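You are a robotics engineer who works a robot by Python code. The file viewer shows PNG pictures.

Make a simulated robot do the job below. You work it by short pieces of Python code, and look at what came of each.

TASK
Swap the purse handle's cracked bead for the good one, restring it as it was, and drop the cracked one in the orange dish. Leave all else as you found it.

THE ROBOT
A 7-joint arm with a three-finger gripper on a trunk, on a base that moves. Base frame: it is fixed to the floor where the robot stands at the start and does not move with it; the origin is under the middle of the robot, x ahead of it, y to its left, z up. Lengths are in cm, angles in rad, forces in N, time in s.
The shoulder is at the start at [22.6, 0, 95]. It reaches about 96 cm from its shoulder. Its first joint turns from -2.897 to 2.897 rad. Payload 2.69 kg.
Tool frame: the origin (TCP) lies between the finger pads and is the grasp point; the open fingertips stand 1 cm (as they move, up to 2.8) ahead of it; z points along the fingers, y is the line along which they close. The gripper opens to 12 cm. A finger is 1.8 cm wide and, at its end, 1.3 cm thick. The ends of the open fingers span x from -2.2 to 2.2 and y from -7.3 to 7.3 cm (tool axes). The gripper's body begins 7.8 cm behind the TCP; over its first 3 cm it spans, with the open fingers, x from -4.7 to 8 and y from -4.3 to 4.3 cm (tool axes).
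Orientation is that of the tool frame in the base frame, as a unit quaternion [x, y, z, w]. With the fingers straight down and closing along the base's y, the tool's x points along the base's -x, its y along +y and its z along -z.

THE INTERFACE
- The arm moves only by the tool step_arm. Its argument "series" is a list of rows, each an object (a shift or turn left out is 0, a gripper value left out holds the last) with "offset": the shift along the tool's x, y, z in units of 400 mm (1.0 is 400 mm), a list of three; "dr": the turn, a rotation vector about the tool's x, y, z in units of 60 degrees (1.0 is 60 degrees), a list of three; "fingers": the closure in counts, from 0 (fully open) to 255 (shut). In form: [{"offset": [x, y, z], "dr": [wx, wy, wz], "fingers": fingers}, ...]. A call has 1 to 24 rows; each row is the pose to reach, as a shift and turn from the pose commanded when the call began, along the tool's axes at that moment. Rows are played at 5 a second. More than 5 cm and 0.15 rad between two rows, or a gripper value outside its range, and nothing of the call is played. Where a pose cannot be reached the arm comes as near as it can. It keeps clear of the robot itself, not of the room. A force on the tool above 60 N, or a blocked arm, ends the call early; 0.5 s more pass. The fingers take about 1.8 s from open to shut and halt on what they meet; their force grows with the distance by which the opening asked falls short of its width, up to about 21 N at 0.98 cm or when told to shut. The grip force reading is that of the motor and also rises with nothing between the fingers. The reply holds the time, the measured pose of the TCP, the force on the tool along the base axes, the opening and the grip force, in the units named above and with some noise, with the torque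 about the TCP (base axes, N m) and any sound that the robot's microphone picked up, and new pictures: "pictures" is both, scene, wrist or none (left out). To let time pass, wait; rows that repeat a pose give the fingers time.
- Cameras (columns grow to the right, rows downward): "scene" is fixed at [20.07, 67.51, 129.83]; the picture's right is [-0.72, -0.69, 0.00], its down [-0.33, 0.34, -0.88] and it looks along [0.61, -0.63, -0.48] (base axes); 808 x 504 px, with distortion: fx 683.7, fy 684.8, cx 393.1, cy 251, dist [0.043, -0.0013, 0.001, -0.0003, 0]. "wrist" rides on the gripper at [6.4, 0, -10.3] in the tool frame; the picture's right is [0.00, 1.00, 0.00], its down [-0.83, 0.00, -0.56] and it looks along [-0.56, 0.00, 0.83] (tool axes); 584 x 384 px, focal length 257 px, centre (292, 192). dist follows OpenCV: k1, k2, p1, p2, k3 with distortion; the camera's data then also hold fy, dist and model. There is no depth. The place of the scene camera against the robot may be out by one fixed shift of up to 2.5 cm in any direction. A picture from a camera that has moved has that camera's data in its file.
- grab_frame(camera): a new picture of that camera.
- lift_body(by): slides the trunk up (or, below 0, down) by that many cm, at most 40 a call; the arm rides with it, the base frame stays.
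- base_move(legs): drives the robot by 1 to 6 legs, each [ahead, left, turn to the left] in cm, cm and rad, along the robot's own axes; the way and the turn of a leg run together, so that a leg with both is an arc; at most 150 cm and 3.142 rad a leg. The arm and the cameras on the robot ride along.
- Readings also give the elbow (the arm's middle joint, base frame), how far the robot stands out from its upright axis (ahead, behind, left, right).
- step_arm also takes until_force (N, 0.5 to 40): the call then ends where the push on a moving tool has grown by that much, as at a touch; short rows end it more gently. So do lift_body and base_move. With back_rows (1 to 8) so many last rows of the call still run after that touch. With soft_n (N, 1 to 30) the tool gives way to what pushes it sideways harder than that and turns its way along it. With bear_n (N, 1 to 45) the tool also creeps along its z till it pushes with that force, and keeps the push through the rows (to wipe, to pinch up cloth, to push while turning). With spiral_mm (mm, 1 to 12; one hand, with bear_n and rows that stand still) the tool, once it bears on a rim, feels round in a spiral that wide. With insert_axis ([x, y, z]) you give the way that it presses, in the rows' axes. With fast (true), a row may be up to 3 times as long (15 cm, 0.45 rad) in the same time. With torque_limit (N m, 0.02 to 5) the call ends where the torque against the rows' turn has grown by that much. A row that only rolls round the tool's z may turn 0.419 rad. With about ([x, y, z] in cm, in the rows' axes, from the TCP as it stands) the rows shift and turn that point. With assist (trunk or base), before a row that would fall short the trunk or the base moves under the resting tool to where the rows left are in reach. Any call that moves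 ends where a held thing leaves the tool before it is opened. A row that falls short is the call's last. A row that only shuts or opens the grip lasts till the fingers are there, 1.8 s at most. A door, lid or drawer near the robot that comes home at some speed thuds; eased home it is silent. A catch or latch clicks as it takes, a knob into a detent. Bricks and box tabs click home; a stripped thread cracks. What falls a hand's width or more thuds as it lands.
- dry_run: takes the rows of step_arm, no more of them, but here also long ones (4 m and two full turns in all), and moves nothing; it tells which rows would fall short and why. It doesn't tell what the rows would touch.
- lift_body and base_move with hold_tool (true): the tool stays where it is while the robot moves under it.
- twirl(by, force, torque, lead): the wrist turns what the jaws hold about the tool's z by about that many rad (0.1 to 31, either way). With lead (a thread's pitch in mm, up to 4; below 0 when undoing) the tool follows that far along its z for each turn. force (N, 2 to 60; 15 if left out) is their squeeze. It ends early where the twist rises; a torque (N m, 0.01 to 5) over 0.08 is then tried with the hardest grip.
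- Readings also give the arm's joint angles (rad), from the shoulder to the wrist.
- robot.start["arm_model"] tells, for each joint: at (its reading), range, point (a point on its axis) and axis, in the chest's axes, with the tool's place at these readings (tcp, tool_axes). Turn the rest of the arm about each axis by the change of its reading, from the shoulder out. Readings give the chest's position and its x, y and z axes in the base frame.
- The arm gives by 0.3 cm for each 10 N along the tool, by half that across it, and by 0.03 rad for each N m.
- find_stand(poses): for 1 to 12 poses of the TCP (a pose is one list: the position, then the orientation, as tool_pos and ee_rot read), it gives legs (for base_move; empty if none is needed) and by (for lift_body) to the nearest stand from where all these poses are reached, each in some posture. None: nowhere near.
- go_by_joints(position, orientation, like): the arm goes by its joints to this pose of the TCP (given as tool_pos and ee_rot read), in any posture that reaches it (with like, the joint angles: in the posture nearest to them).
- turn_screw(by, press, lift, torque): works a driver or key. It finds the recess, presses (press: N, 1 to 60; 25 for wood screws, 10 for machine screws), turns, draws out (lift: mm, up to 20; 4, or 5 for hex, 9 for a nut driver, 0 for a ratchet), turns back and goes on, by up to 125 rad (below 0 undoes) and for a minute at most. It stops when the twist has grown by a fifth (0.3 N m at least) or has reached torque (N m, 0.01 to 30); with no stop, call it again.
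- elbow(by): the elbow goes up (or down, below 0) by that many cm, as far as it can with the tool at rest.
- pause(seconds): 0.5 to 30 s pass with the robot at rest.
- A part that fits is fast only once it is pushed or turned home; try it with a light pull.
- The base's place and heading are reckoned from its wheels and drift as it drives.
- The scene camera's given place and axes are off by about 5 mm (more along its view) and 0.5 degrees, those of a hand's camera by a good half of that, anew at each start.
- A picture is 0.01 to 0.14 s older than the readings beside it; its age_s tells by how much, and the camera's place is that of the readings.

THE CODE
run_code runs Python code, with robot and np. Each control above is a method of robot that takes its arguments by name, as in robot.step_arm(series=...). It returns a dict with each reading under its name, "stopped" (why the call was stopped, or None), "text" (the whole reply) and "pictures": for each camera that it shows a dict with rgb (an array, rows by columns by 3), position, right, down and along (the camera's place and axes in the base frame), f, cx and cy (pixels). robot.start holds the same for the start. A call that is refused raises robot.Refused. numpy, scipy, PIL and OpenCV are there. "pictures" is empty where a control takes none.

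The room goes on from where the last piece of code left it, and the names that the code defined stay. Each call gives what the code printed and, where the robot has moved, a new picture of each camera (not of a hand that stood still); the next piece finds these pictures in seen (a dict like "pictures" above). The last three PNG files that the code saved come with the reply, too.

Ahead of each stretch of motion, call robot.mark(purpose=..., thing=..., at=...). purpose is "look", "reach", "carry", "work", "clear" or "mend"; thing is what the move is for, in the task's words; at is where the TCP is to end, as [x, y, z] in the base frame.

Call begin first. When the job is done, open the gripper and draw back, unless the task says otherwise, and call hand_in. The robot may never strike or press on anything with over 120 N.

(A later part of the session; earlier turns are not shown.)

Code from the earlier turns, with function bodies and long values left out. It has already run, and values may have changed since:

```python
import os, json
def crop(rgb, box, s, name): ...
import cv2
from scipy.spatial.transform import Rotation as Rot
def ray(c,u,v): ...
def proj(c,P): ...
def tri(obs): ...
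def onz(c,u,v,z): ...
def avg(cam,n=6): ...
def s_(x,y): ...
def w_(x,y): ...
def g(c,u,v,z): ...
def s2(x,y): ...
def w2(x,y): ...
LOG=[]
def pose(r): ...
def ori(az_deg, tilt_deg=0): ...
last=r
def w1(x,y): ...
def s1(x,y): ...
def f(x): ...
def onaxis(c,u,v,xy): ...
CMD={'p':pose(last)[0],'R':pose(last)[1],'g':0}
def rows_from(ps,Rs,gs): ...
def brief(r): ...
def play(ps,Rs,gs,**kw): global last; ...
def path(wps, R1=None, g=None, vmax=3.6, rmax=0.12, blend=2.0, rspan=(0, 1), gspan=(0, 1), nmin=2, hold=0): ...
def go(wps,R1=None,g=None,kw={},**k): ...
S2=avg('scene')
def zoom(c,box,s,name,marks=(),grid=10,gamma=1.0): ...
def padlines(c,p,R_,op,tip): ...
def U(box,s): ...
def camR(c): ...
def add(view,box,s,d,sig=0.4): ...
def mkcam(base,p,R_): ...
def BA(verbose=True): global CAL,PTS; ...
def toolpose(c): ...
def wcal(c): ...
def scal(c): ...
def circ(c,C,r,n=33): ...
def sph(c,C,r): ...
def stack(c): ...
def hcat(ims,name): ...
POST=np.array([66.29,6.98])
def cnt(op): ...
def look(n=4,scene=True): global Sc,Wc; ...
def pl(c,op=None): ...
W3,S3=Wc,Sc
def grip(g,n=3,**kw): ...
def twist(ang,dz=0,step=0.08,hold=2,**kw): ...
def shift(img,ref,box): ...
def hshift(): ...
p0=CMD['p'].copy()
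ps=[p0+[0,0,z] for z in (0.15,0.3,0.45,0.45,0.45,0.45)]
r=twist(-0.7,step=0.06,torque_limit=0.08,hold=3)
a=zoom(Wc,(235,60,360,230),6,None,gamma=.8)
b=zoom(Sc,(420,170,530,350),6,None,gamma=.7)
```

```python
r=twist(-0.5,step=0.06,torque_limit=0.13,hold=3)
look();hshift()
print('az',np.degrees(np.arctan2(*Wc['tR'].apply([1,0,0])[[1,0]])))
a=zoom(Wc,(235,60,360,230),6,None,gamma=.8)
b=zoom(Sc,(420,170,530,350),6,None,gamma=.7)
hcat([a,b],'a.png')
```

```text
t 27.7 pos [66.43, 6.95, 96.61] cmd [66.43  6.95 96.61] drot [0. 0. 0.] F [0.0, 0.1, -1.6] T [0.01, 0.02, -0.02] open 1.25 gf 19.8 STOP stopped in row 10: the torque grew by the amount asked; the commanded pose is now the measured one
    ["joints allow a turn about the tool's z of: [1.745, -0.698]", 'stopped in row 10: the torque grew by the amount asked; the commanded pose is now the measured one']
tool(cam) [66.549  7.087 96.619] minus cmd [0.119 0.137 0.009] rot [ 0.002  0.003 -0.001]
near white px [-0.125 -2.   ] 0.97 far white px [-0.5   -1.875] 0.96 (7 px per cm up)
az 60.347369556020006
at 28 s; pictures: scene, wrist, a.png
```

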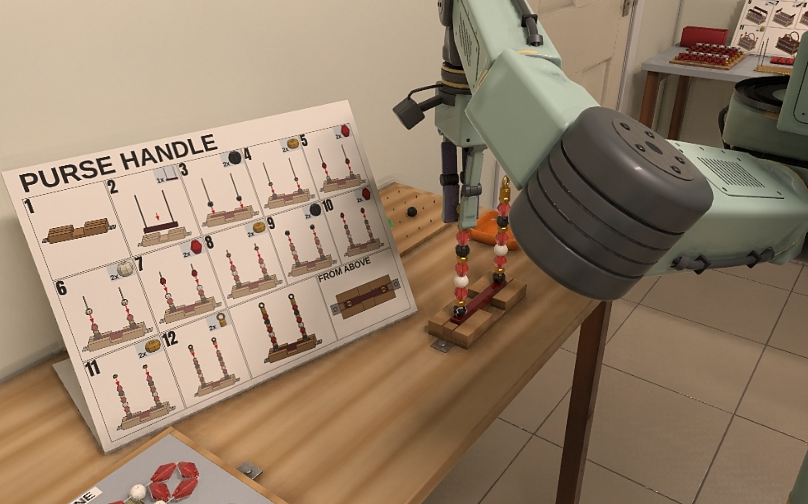

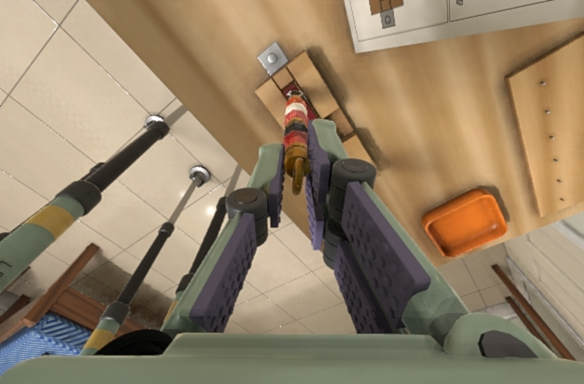

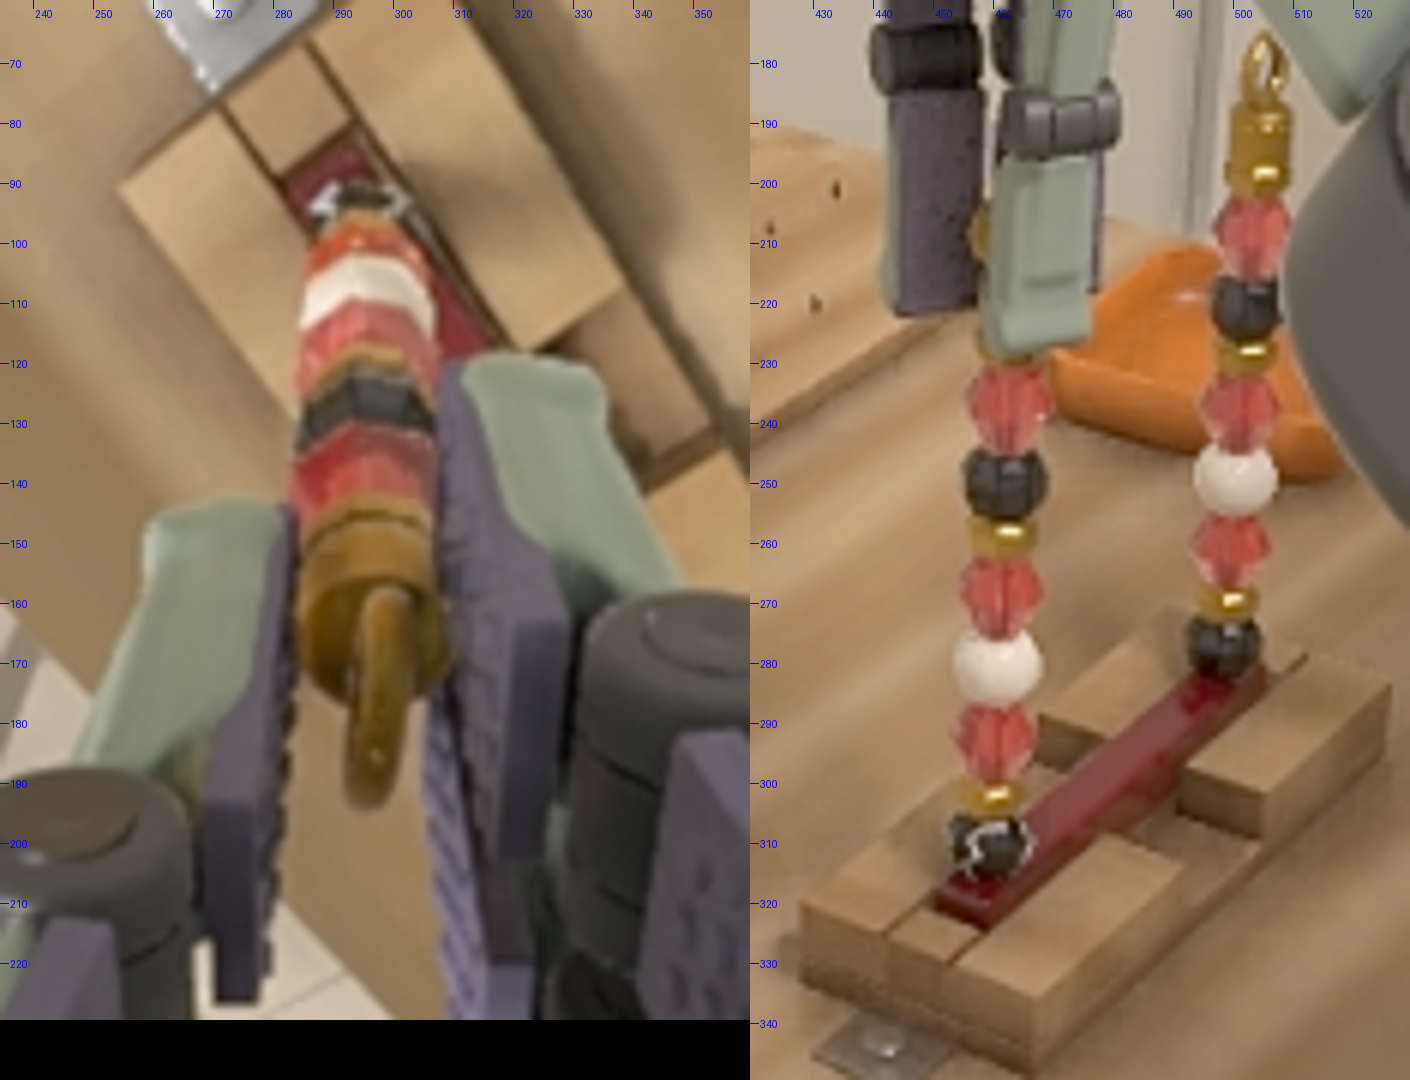

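```python
W60=Wc
r=twist(0.6,step=0.08,torque_limit=0.06,hold=0)
look();hshift()
print('az',np.degrees(np.arctan2(*Wc['tR'].apply([1,0,0])[[1,0]])))
a=zoom(Wc,(270,125,325,200),12,None,gamma=.7);b=zoom(W60,(270,125,325,200),12,None,gamma=.7)
hcat([a,b],'a.png')
```

```text
t 29.6 pos [66.47, 6.99, 96.63] cmd [66.47  6.99 96.63] drot [0. 0. 0.] F [-0.7, -0.4, -1.4] T [0.01, -0.03, 0.04] open 1.25 gf 19.3 STOP stopped in row 4: the torque grew by the amount asked; the commanded pose is now the measured one
    ["joints allow a turn about the tool's z of: [1.92, -0.349]", 'stopped in row 4: the torque grew by the amount asked; the commanded pose is now the measured one']
tool(cam) [66.554  7.222 96.624] minus cmd [ 0.084  0.232 -0.006] rot [ 0.001  0.003 -0.001]
near white px [-0.375 -2.   ] 0.97 far white px [-0.125 -2.   ] 0.96 (7 px per cm up)
az 75.26909073965015
at 30 s; pictures: scene, wrist, a.png
```

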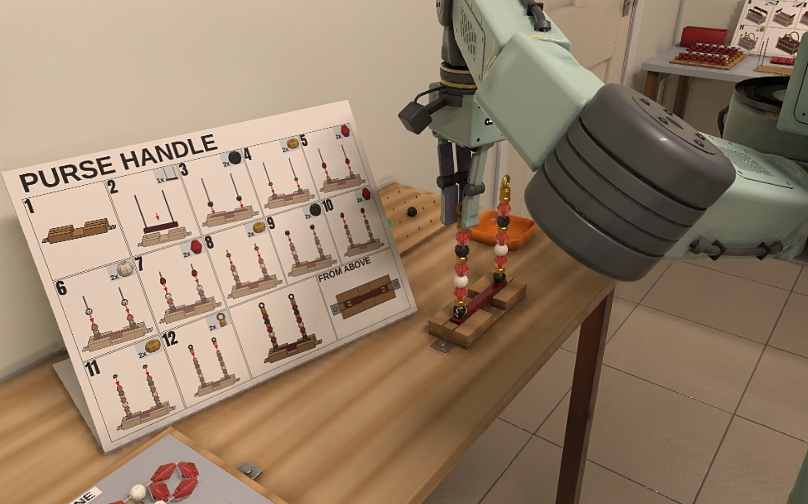

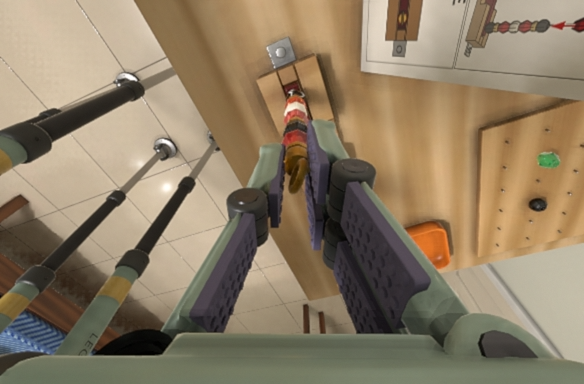

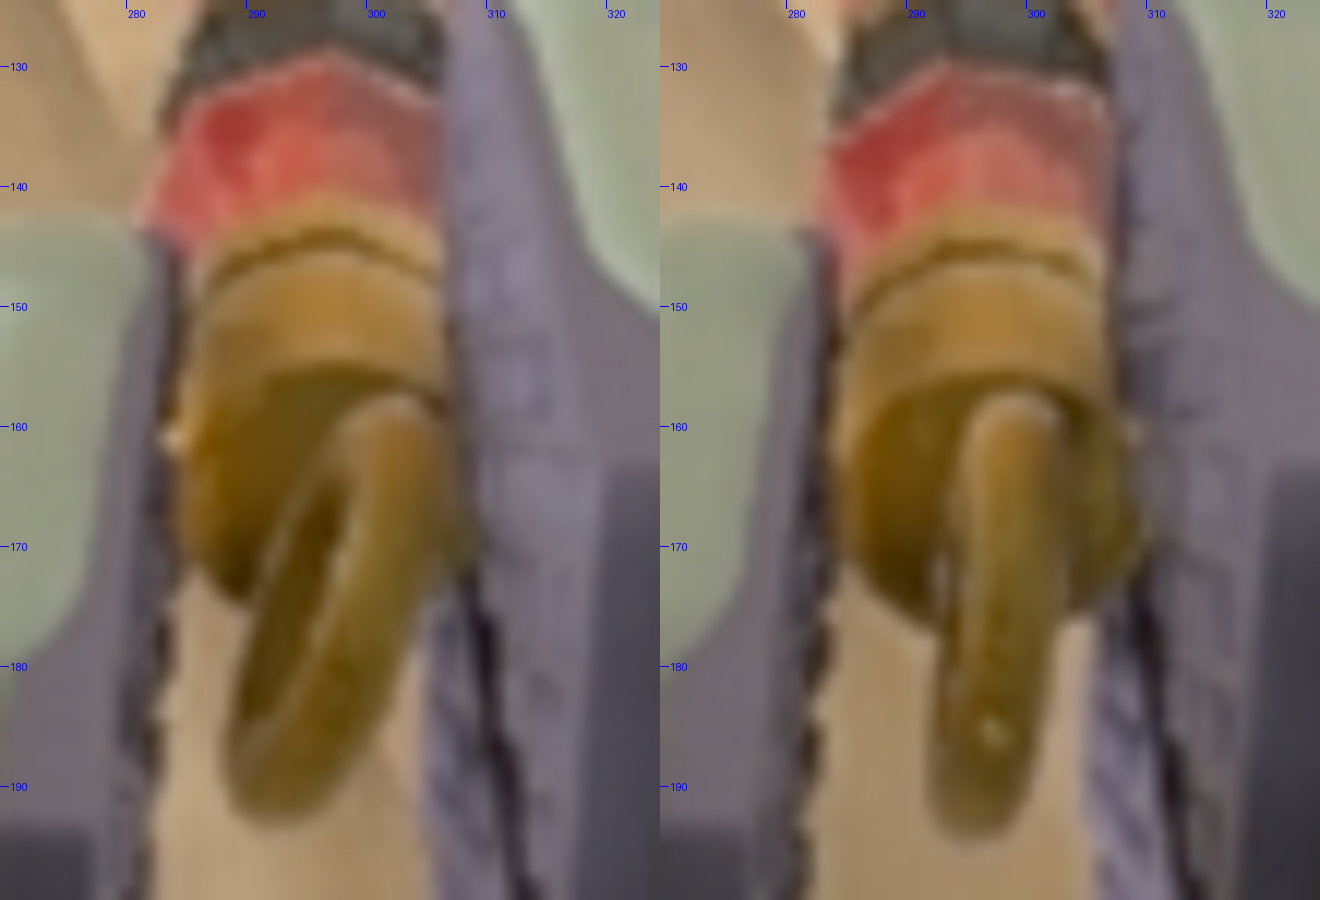

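```python
def twist(ang,dp=(0,0,0),step=0.08,hold=2,g=None,**kw):
    n=max(2,int(np.ceil(abs(ang)/step)));p0,R0=CMD['p'].copy(),CMD['R'];c0=p0+R0.apply([0,0.05,0])
    Rs=[Rot.from_rotvec([0,0,ang*(i+1)/n])*R0 for i in range(n)]
    ps=[c0-R_.apply([0,0.05,0])+np.array(dp)*(i+1)/n for i,R_ in enumerate(Rs)]
    return play(ps+[ps[-1]]*hold,Rs+[Rs[-1]]*hold,[g]*(n+hold),**kw)
def az(): return np.degrees(np.arctan2(*Wc['tR'].apply([1,0,0])[[1,0]]))
def capview():
    look();hshift();print('az',az())
    a=zoom(Wc,(265,100,330,205),10,None,gamma=.7);b=zoom(Sc,(420,170,530,350),6,None,gamma=.7)
    hcat([a,b],'a.png')
r=twist(0.8,dp=(-0.15,-0.17,0),step=0.1,torque_limit=0.45,hold=1,g=255)
capview()
```

```text
t 31.6 pos [66.43, 6.81, 96.81] cmd [66.33  6.78 96.63] drot [ 0.001  0.    -0.001] F [0.0, -0.1, -1.9] T [0.03, -0.04, -0.05] open 1.18 gf 18.0 STOP None
    ["joints allow a turn about the tool's z of: [2.793, 0.0]"]
tool(cam) [66.229  6.939 96.835] minus cmd [-0.096  0.158  0.205] rot [ 0.001  0.004 -0.003]
near white px [ 0.5   -2.625] 0.97 far white px [ 0. -2.] 0.96 (7 px per cm up)
az 120.97787377612234
at 32 s; pictures: scene, wrist, a.png
```

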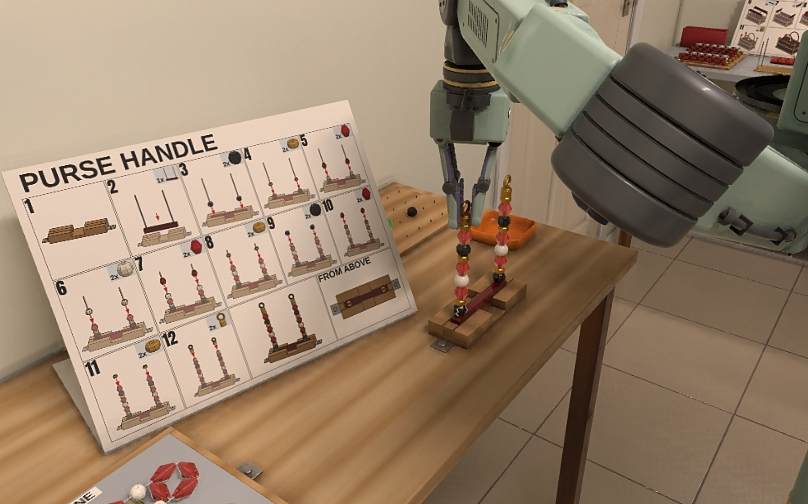

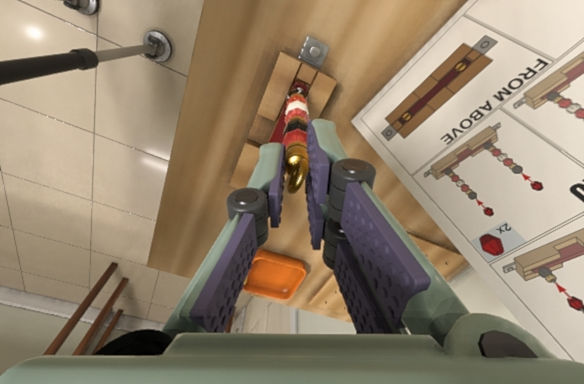

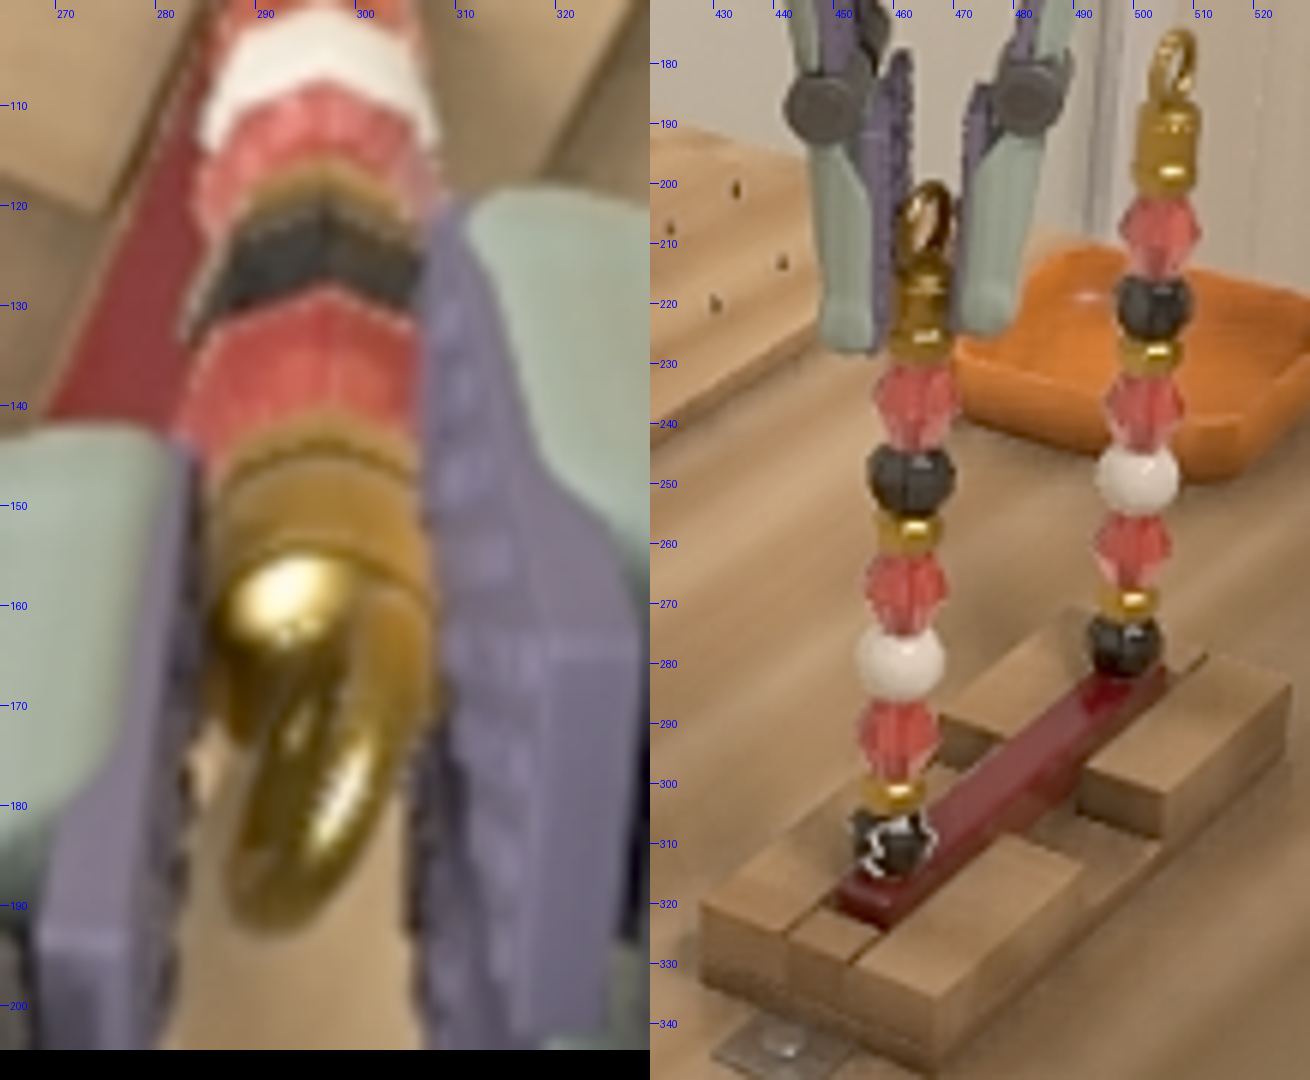

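```python
print(last['text'])
def dry_twist(ang,dp=(0,0,0),step=0.2):
    n=int(np.ceil(abs(ang)/step));p0,R0=CMD['p'].copy(),CMD['R']
    Rs=[Rot.from_rotvec([0,0,ang*(i+1)/n])*R0 for i in range(n)]
    return robot.dry_run(series=rows_from([p0+np.array(dp)]*n,Rs,[None]*n))['text']
print(dry_twist(3.0));print(dry_twist(-3.6))
for c,r_ in LOG: print(r_['joint angles'],r_['elbow'],r_.get("joints allow a turn about the tool's z of"))
```

```text
t: 31.6
tool_pos: [66.43, 6.81, 96.81]
ee_rot: [0.492, 0.871, -0.003, 0.0]
force: [0.0, -0.1, -1.9]
torque: [0.03, -0.04, -0.05]
opening: 1.18
gripper_force: 18.0
joint angles: [-1.658, 1.932, 1.152, 2.257, -2.119, -1.642, 0.339]
elbow: [36.83, 27.4, 116.11]
joints allow a turn about the tool's z of: [2.793, 0.0]
trunk travel left (down, up): [-59.4, 1.9]
robot x, y, heading: [14.17, -6.1, 0.009]
stands out: [57.5, 30.6, 41.1, 30.6]
chest position: [26.67, -6.15, 101.84]
chest axes: [[1.0, 0.0056, -0.0001], [-0.0056, 1.0, 0.0], [0.0001, 0.0, 1.0]]
every row is in reach
would fall short: row 15 (row 15: joint 6, 7 at its end (1 is at the shoulder); short by 0.2 cm and 0.122 rad; another posture of the arm reaches the last pose; with assist the robot looks for a place from which the rows are in reach)
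[-1.6, 1.855, 1.016, 2.183, -2.138, -1.824, 0.714] [38.81, 28.13, 114.28] [2.269, -0.349]
[-1.6, 1.799, 1.115, 2.264, -2.046, -1.758, 0.693] [38.54, 28.99, 111.79] [2.443, -0.698]
[-1.6, 1.799, 1.115, 2.262, -2.046, -1.758, 0.693] [38.54, 28.99, 111.79] [2.443, -0.698]
[-1.597, 1.808, 1.094, 2.248, -2.065, -1.772, 0.693] [39.0, 28.83, 111.8] [2.443, -0.698]
[-1.602, 1.806, 1.117, 2.262, -2.051, -1.751, 0.695] [38.52, 28.68, 111.77] [2.443, -0.698]
[-1.635, 1.878, 1.145, 2.265, -2.08, -1.684, 0.332] [37.42, 28.07, 114.1] [2.793, -0.349]
[-1.634, 1.88, 1.136, 2.26, -2.086, -1.689, 0.333] [37.89, 27.96, 114.17] [2.793, -0.349]
[-1.606, 1.827, 1.121, 2.257, -2.061, -1.742, 0.892] [38.67, 28.55, 112.65] [2.094, -0.524]
[-1.597, 1.815, 1.112, 2.251, -2.058, -1.761, 1.333] [38.82, 28.9, 112.06] [1.745, -0.698]
[-1.62, 1.861, 1.131, 2.248, -2.082, -1.716, 1.103] [38.07, 28.5, 113.41] [1.92, -0.349]
[-1.658, 1.932, 1.152, 2.257, -2.119, -1.642, 0.339] [36.83, 27.4, 116.11] [2.793, 0.0]
at 32 s; pictures: scene, wrist
```

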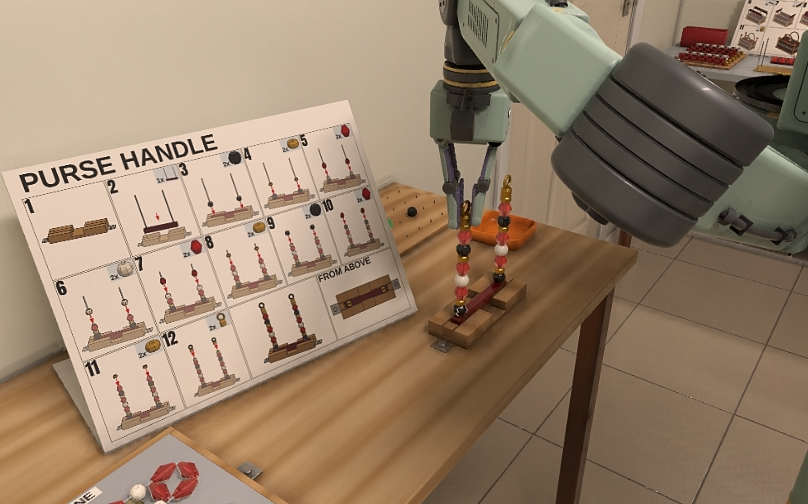

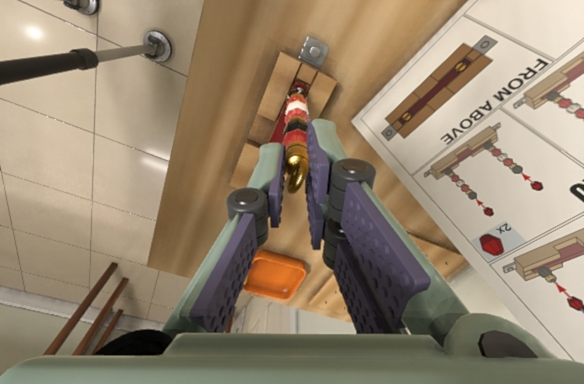

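```python
r=twist(2.7,dp=(0.02,0.03,-0.1),step=0.12,torque_limit=0.45,hold=1)
print(r['joint angles'],r['elbow'])
capview()
```

```text
t 36.7 pos [66.49, 6.75, 96.58] cmd [66.44  6.84 96.53] drot [ 0.002  0.005 -0.001] F [-0.1, -0.3, -2.0] T [-0.01, -0.02, 0.01] open 1.18 gf 19.5 STOP None
    ["joints allow a turn about the tool's z of: [5.411, 0.0]"]
[-1.66, 1.941, 1.157, 2.26, -2.112, -1.635, -2.36] [36.77, 27.41, 116.03]
tool(cam) [66.485  6.913 96.65 ] minus cmd [0.047 0.071 0.12 ] rot [ 0.002  0.004 -0.002]
near white px [ 0.375 -1.   ] 0.98 far white px [-0.125 -0.875] 0.99 (7 px per cm up)
az -84.29792689666522
at 37 s; pictures: scene, wrist, a.png
```

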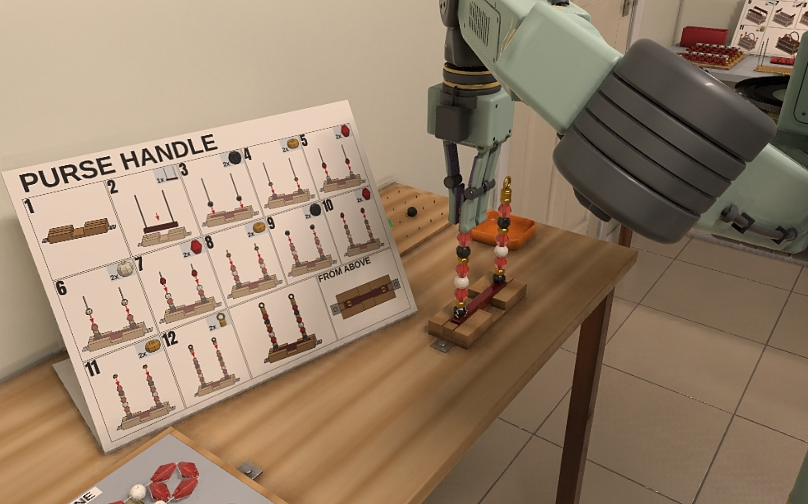

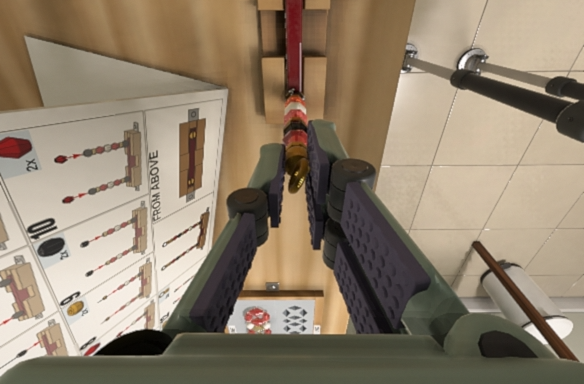

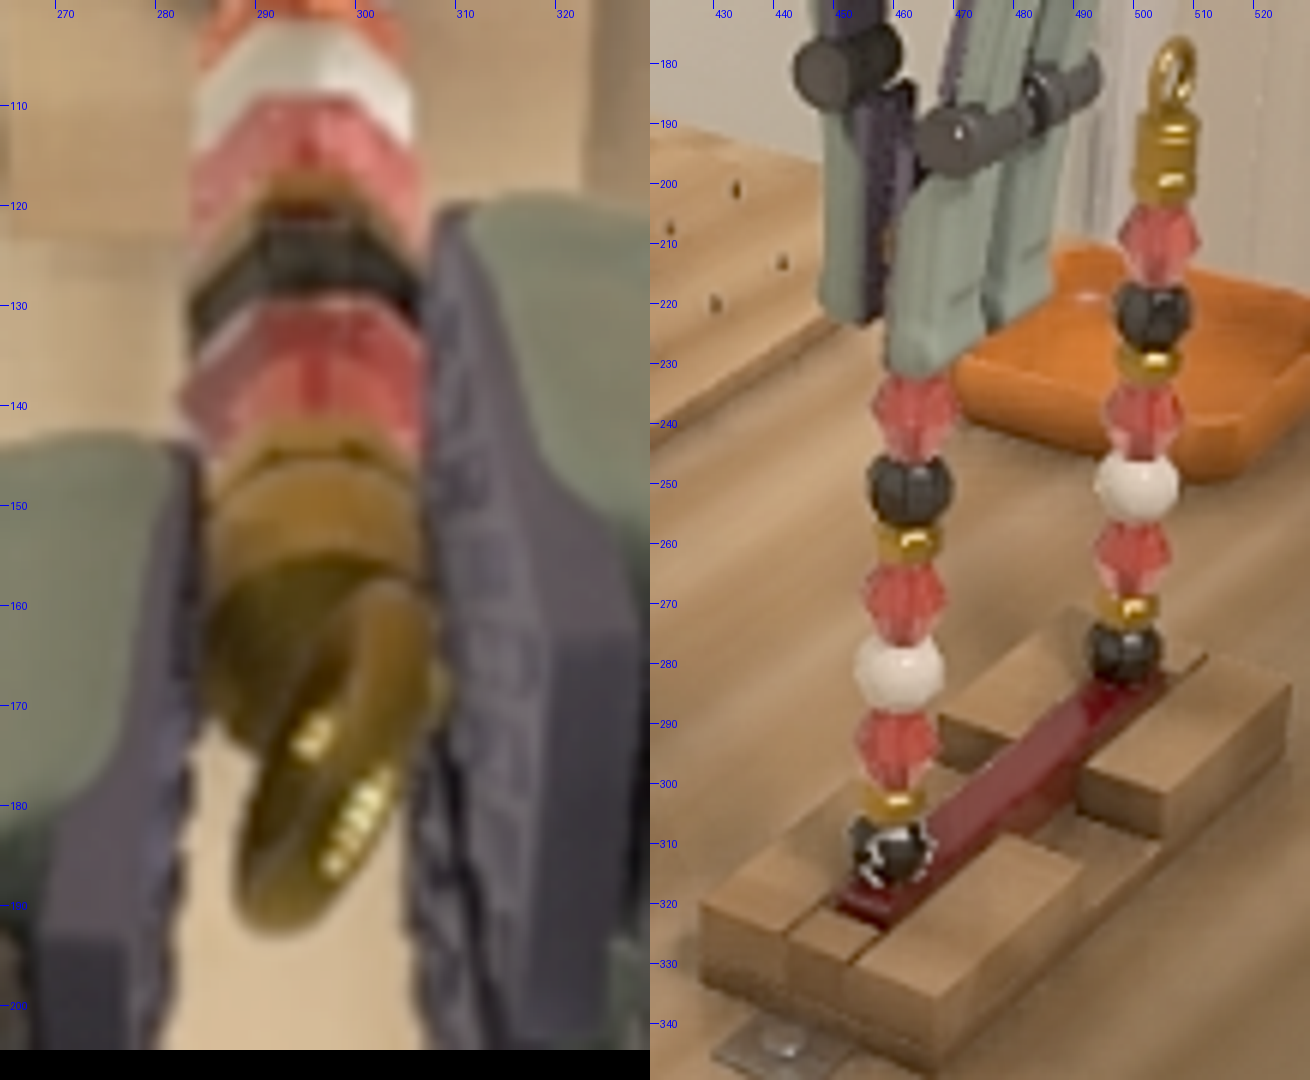

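```python
def azof(R_): v=R_.apply([1,0,0]);return np.degrees(np.arctan2(v[1],v[0]))
def seq_play(items,**kw):
    return play([i[0] for i in items],[i[1] for i in items],[i[2] for i in items],**kw)
def ease(n):
    t=np.arange(1,n+1)/n; return 0.5*t+0.5*(0.5-0.5*np.cos(np.pi*t))
def back_stroke(ang,dz,op=2.5):
    p=CMD['p']+[0,0,dz];R0=CMD['R']
    seq_play([(p,R0,None),(p,R0,cnt(op))])
    n=int(np.ceil(abs(ang)/0.31))
    return seq_play([(p,Rot.from_rotvec([0,0,ang*s])*R0,None) for s in ease(n)])
robot.mark(purpose='work',thing="purse handle's end cap",at=list(CMD['p']))
r=back_stroke(-np.radians(208),-0.2)
print(r['joint angles'])
capview()
a=zoom(Wc,(255,110,340,230),8,None,pl(Wc)+[circ(Wc,np.r_[POST,94.42],.63)],gamma=.8)
b=zoom(Sc,(435,180,500,270),10,None,pl(Sc),gamma=.7)
hcat([a,b],'a.png')
```

```text
t 37.6 pos [66.31, 6.83, 96.38] cmd [66.44  6.84 96.33] drot [ 0.002  0.005 -0.001] F [0.1, 0.2, 0.4] T [0.02, 0.01, -0.04] open 2.43 gf 0.0 STOP None
    ["joints allow a turn about the tool's z of: [5.411, 0.0]"]
t 40.5 pos [66.27, 6.85, 96.39] cmd [66.44  6.84 96.33] drot [ 0.003  0.005 -0.01 ] F [0.5, 0.0, -0.8] T [-0.02, -0.02, 0.0] open 2.43 gf 0.1 STOP None
    ["joints allow a turn about the tool's z of: [1.92, -0.524]"]
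[-1.611, 1.85, 1.129, 2.253, -2.075, -1.726, 1.229]
tool(cam) [66.393  7.004 96.297] minus cmd [-0.045  0.161 -0.033] rot [ 0.007  0.007 -0.01 ]
near white px [0.25 0.  ] 0.99 far white px [-0.125  0.   ] 0.99 (7 px per cm up)
az 67.27896930153827
at 40 s; pictures: scene, wrist, a.png
```

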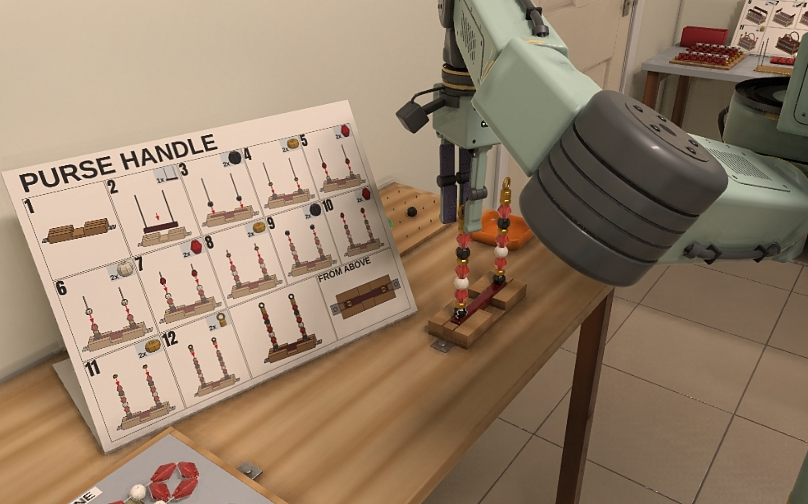

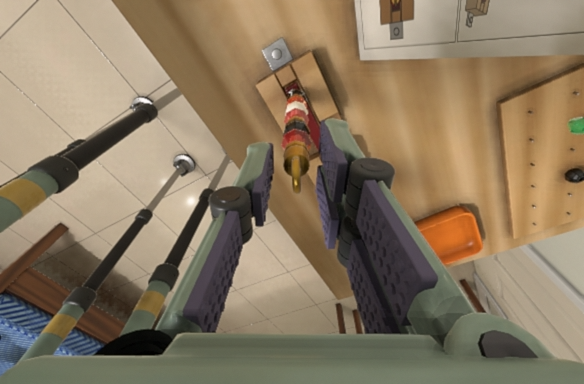

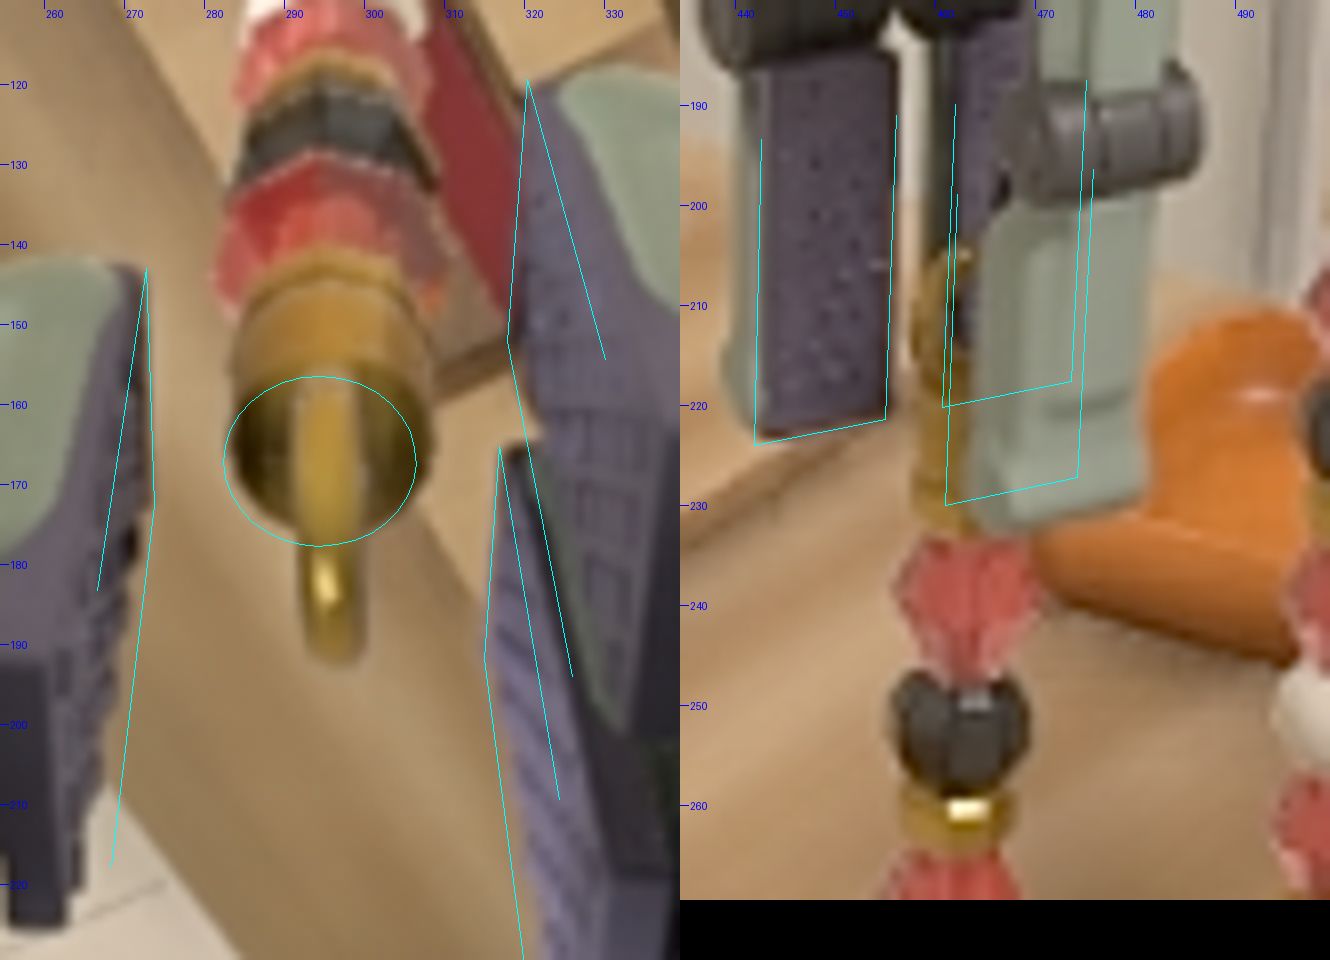

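```python
def undo_stroke(ang,dz=0.35,g=250):
    p=CMD['p'].copy();R0=CMD['R']
    seq_play([(p,R0,g)])
    n=int(np.ceil(abs(ang)/0.25))
    it=[(p,Rot.from_rotvec([0,0,ang*s])*R0,None) for s in ease(n)]
    R1=it[-1][1]
    it+=[(p+[0,0,dz*0.6],R1,None),(p+[0,0,dz],R1,None),(p+[0,0,dz],R1,None),(p+[0,0,dz],R1,None)]
    return seq_play(it)
r=undo_stroke(np.radians(210),0.45)
capview()
```

```text
t 41.2 pos [66.27, 6.86, 96.38] cmd [66.44  6.84 96.33] drot [ 0.005  0.003 -0.009] F [0.4, -0.4, -0.4] T [-0.02, 0.02, -0.01] open 1.26 gf 19.9 STOP None
    ['mean force: [0.03, 0.15, -0.17]', "joints allow a turn about the tool's z of: [1.92, -0.524]"]
t 45.1 pos [66.5, 6.73, 96.77] cmd [66.44  6.84 96.78] drot [ 0.001  0.005 -0.005] F [-0.3, 0.7, -2.2] T [-0.01, -0.04, 0.01] open 1.26 gf 19.1 STOP None
    ['mean force: [0.1, -0.09, -1.99]', "joints allow a turn about the tool's z of: [5.585, -0.175]"]
tool(cam) [66.413  6.889 96.727] minus cmd [-0.025  0.046 -0.053] rot [ 0.002  0.002 -0.008]
near white px [ 0.25  -1.875] 0.97 far white px [ 0.375 -1.375] 0.97 (7 px per cm up)
az -82.60734078889756
at 45 s; pictures: scene, wrist, a.png
```

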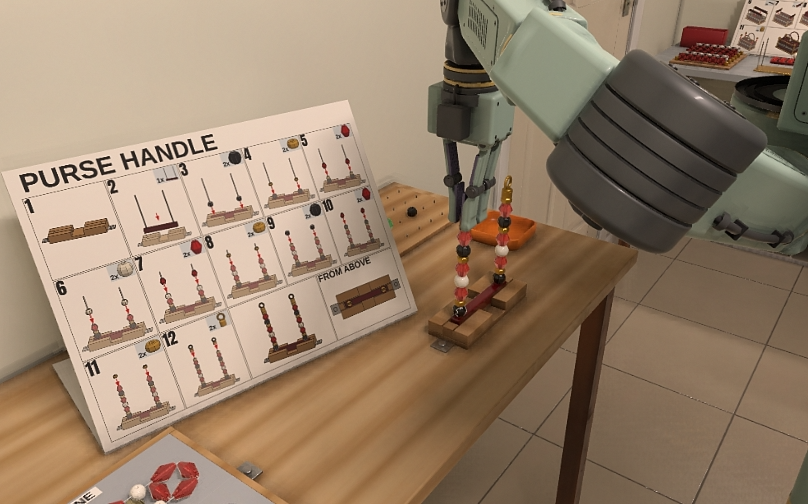

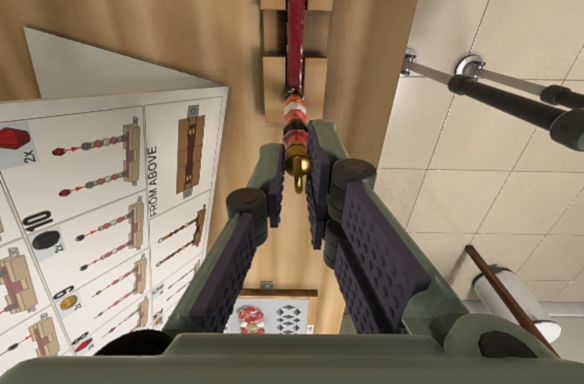

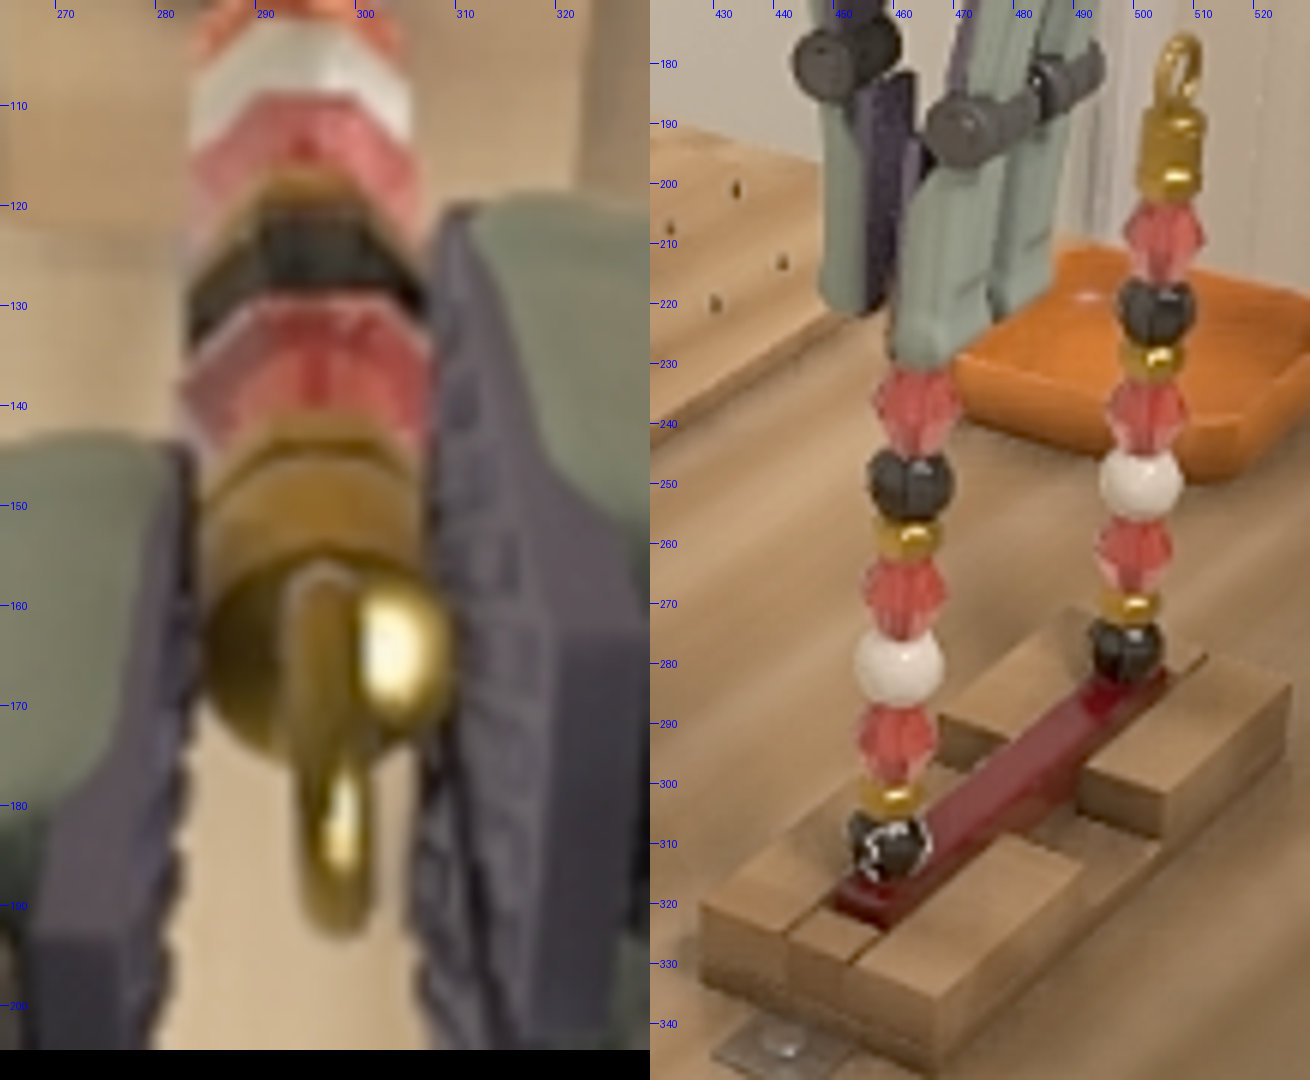

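```python
W277b=Wc
r=back_stroke(-np.radians(180.5),-0.47,op=2.35)
look(10);hshift()
print('ring',shift(Sc,S3,(459,201,468,217)),'barrel',shift(Sc,S3,(457,214,467,226)),'spacer',shift(Sc,S3,(456,226,467,235)),'red',shift(Sc,S3,(453,233,471,247)))
hcat([zoom(S3,(448,195,478,250),18,None,gamma=.7),zoom(Sc,(448,195,478,250),18,None,gamma=.7)],'a.png')
hcat([zoom(W3,(275,120,315,200),13,None,gamma=.7),zoom(Wc,(275,120,315,200),13,None,gamma=.7)],'b.png')
print(sorted(os.listdir('pics'))[-8:])
```

```text
t 45.8 pos [66.5, 6.83, 96.31] cmd [66.44  6.84 96.31] drot [ 0.001  0.005 -0.005] F [-0.2, 0.0, -0.5] T [0.0, -0.02, 0.01] open 2.27 gf 0.0 STOP None
    ["joints allow a turn about the tool's z of: [5.585, -0.175]"]
t 48.4 pos [66.44, 6.88, 96.22] cmd [66.44  6.84 96.31] drot [ 0.005  0.005 -0.008] F [-0.4, 0.5, -0.1] T [-0.03, 0.01, -0.01] open 2.27 gf 0.0 STOP None
    ["joints allow a turn about the tool's z of: [2.443, -0.698]"]
tool(cam) [66.364  7.038 96.339] minus cmd [-0.074  0.196  0.029] rot [ 0.004  0.008 -0.011]
near white px [0. 0.] 0.99 far white px [ 0.125 -0.125] 0.99 (7 px per cm up)
ring (array([ 0.125, -0.25 ]), 0.87) barrel (array([ 0.125, -0.375]), 0.9) spacer (array([ 0.125, -0.5  ]), 0.87) red (array([ 0.  , -0.25]), 0.99)
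['217_scene.json', '217_scene.png', '218_scene.json', '218_scene.png', '219_scene.json', '219_scene.png', '220_scene.json', '220_scene.png']
at 48 s; pictures: scene, wrist, a.png, b.png
```

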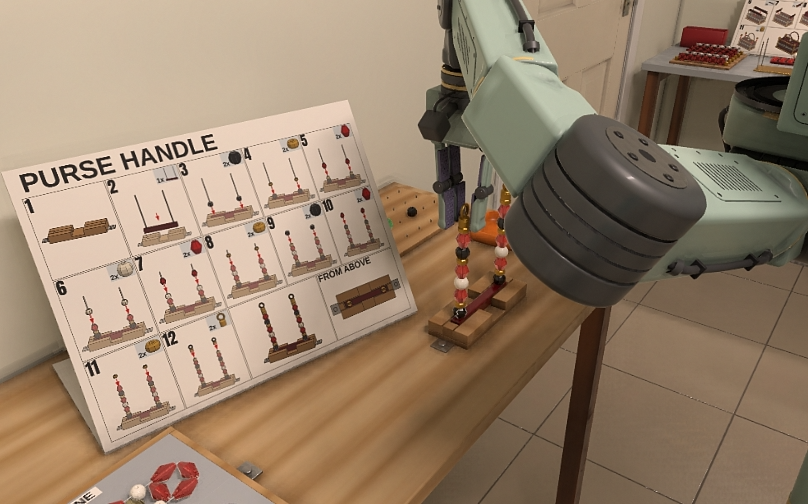

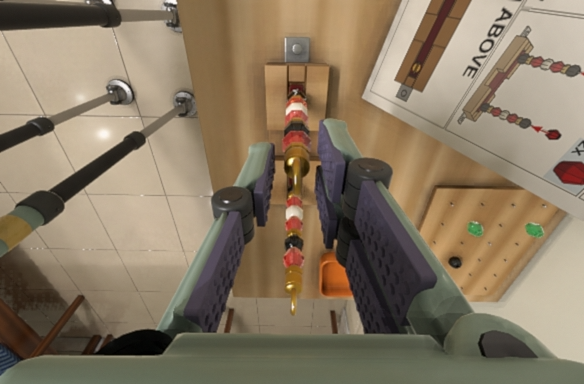

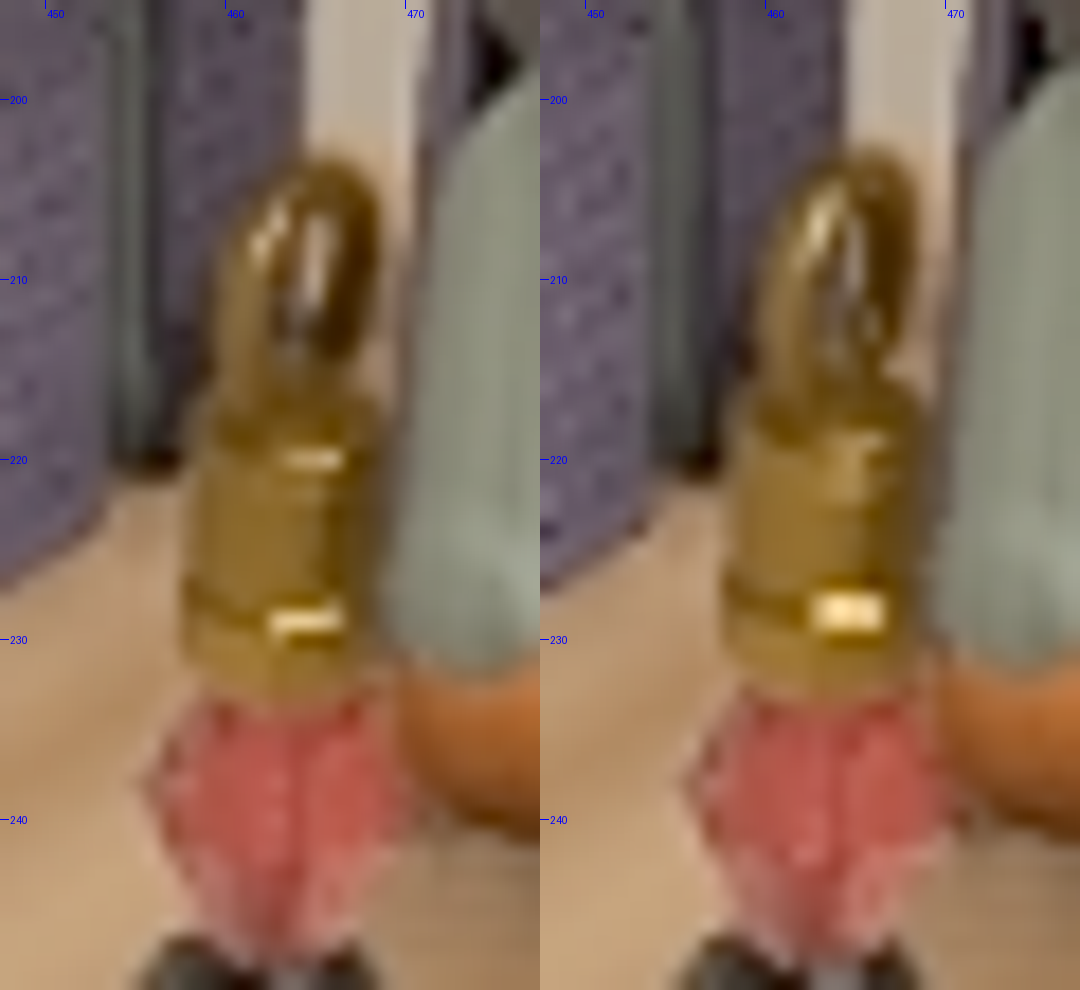

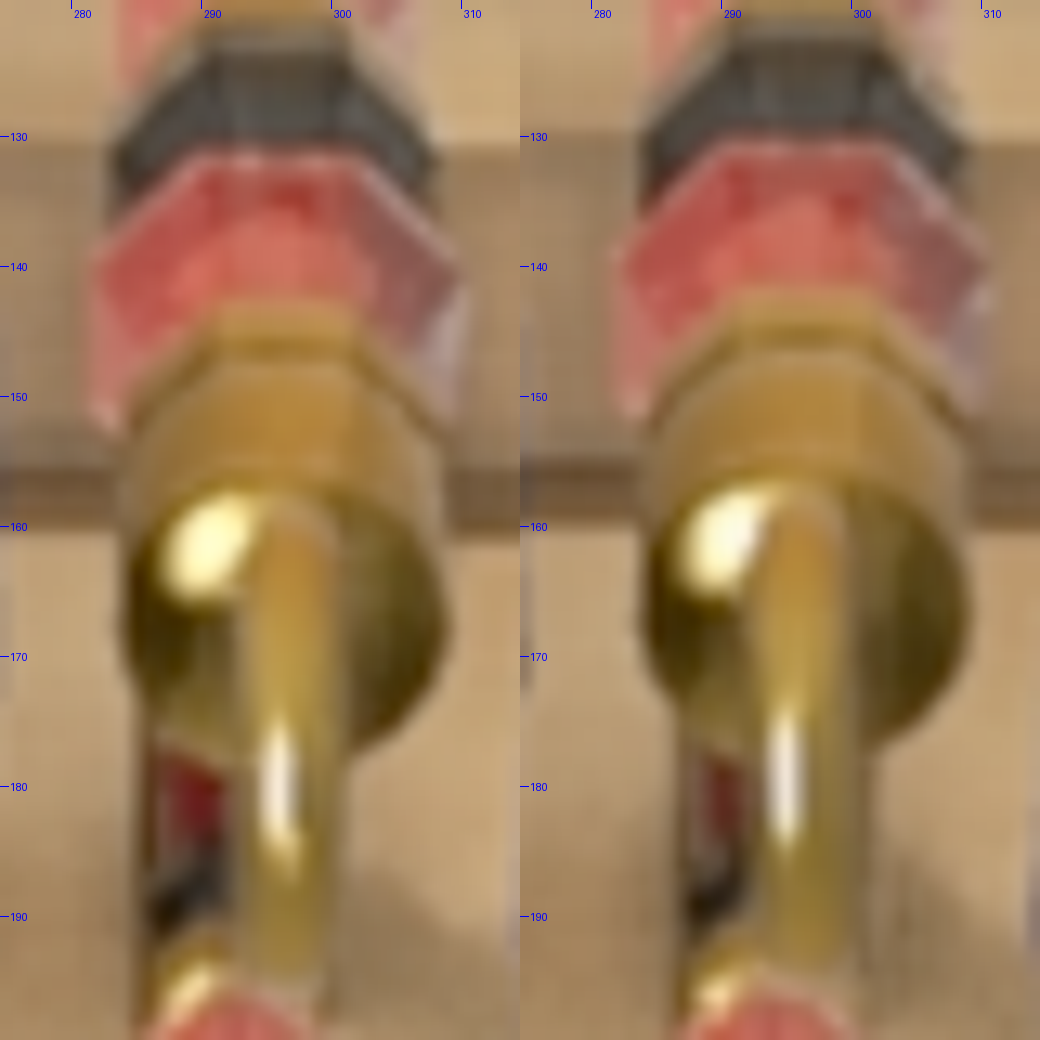

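```python
TURNS=1.01
ZS=CMD['p'][2]
def quiet(fn,*a,**k):
    import io,contextlib
    with contextlib.redirect_stdout(io.StringIO()): return fn(*a,**k)
def roll_items(p,R0,ang,step=0.3):
    n=int(np.ceil(abs(ang)/step));return [(p,Rot.from_rotvec([0,0,ang*s])*R0,None) for s in ease(n)]
def half_undo():
    global TURNS
    p=CMD['p'].copy();R0=CMD['R']
    it=[(p,R0,248)]+roll_items(p,R0,np.pi*0.9999);R1=it[-1][1]
    it+=[(p+[0,0,0.42],R1,None)]*4
    r=quiet(seq_play,it);TURNS+=0.5
    s_=avg('scene',2);sh=shift(s_,S2,(451,272,470,292))[0]
    print('turns',TURNS,'t',r['t'],'F',r.get('mean force'),'open',r['opening'],'shift',sh,r['stopped'],[l for l in r['text'].split('\n') if 'sound' in l or 'hear' in l])
    return r,sh
def half_back():
    p=CMD['p']+[0,0,-0.42+0.024];R0=CMD['R']
    it=[(p,R0,None),(p,R0,cnt(2.4))]+roll_items(p,R0,-np.pi*0.9999)
    return quiet(seq_play,it)
for k in range(3):
    r,sh=half_undo()
    if r['stopped'] or r['mean force'][2]>-0.9 or sh[1]>-0.7: break
    half_back()
else:
    look(10)
    print('ring',shift(Sc,S3,(459,201,468,217)),'red',shift(Sc,S3,(453,233,471,247)))
    hcat([zoom(S3,(448,195,478,250),18,None,gamma=.7),zoom(Sc,(448,195,478,250),18,None,gamma=.7)],'a.png')
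    hcat([zoom(W3,(275,120,315,200),13,None,gamma=.7),zoom(Wc,(275,120,315,200),13,None,gamma=.7)],'b.png')
```

```text
turns 1.51 t 52.1 F [0.26, -0.41, -1.82] open 1.24 shift [ 0.125 -1.75 ] None []
turns 2.01 t 59.1 F [0.13, -0.3, -1.68] open 1.3 shift [ 0.375 -1.75 ] None []
turns 2.51 t 66.1 F [0.37, -0.31, -1.37] open 1.27 shift [ 0.375 -2.125] None []
tool(cam) [66.488  7.066 96.472] minus cmd [0.05  0.224 0.09 ] rot [ 0.004  0.006 -0.009]
ring (array([ 0.125, -0.75 ]), 0.92) red (array([0.125, 0.   ]), 0.98)
at 69 s; pictures: scene, wrist, a.png, b.png
```

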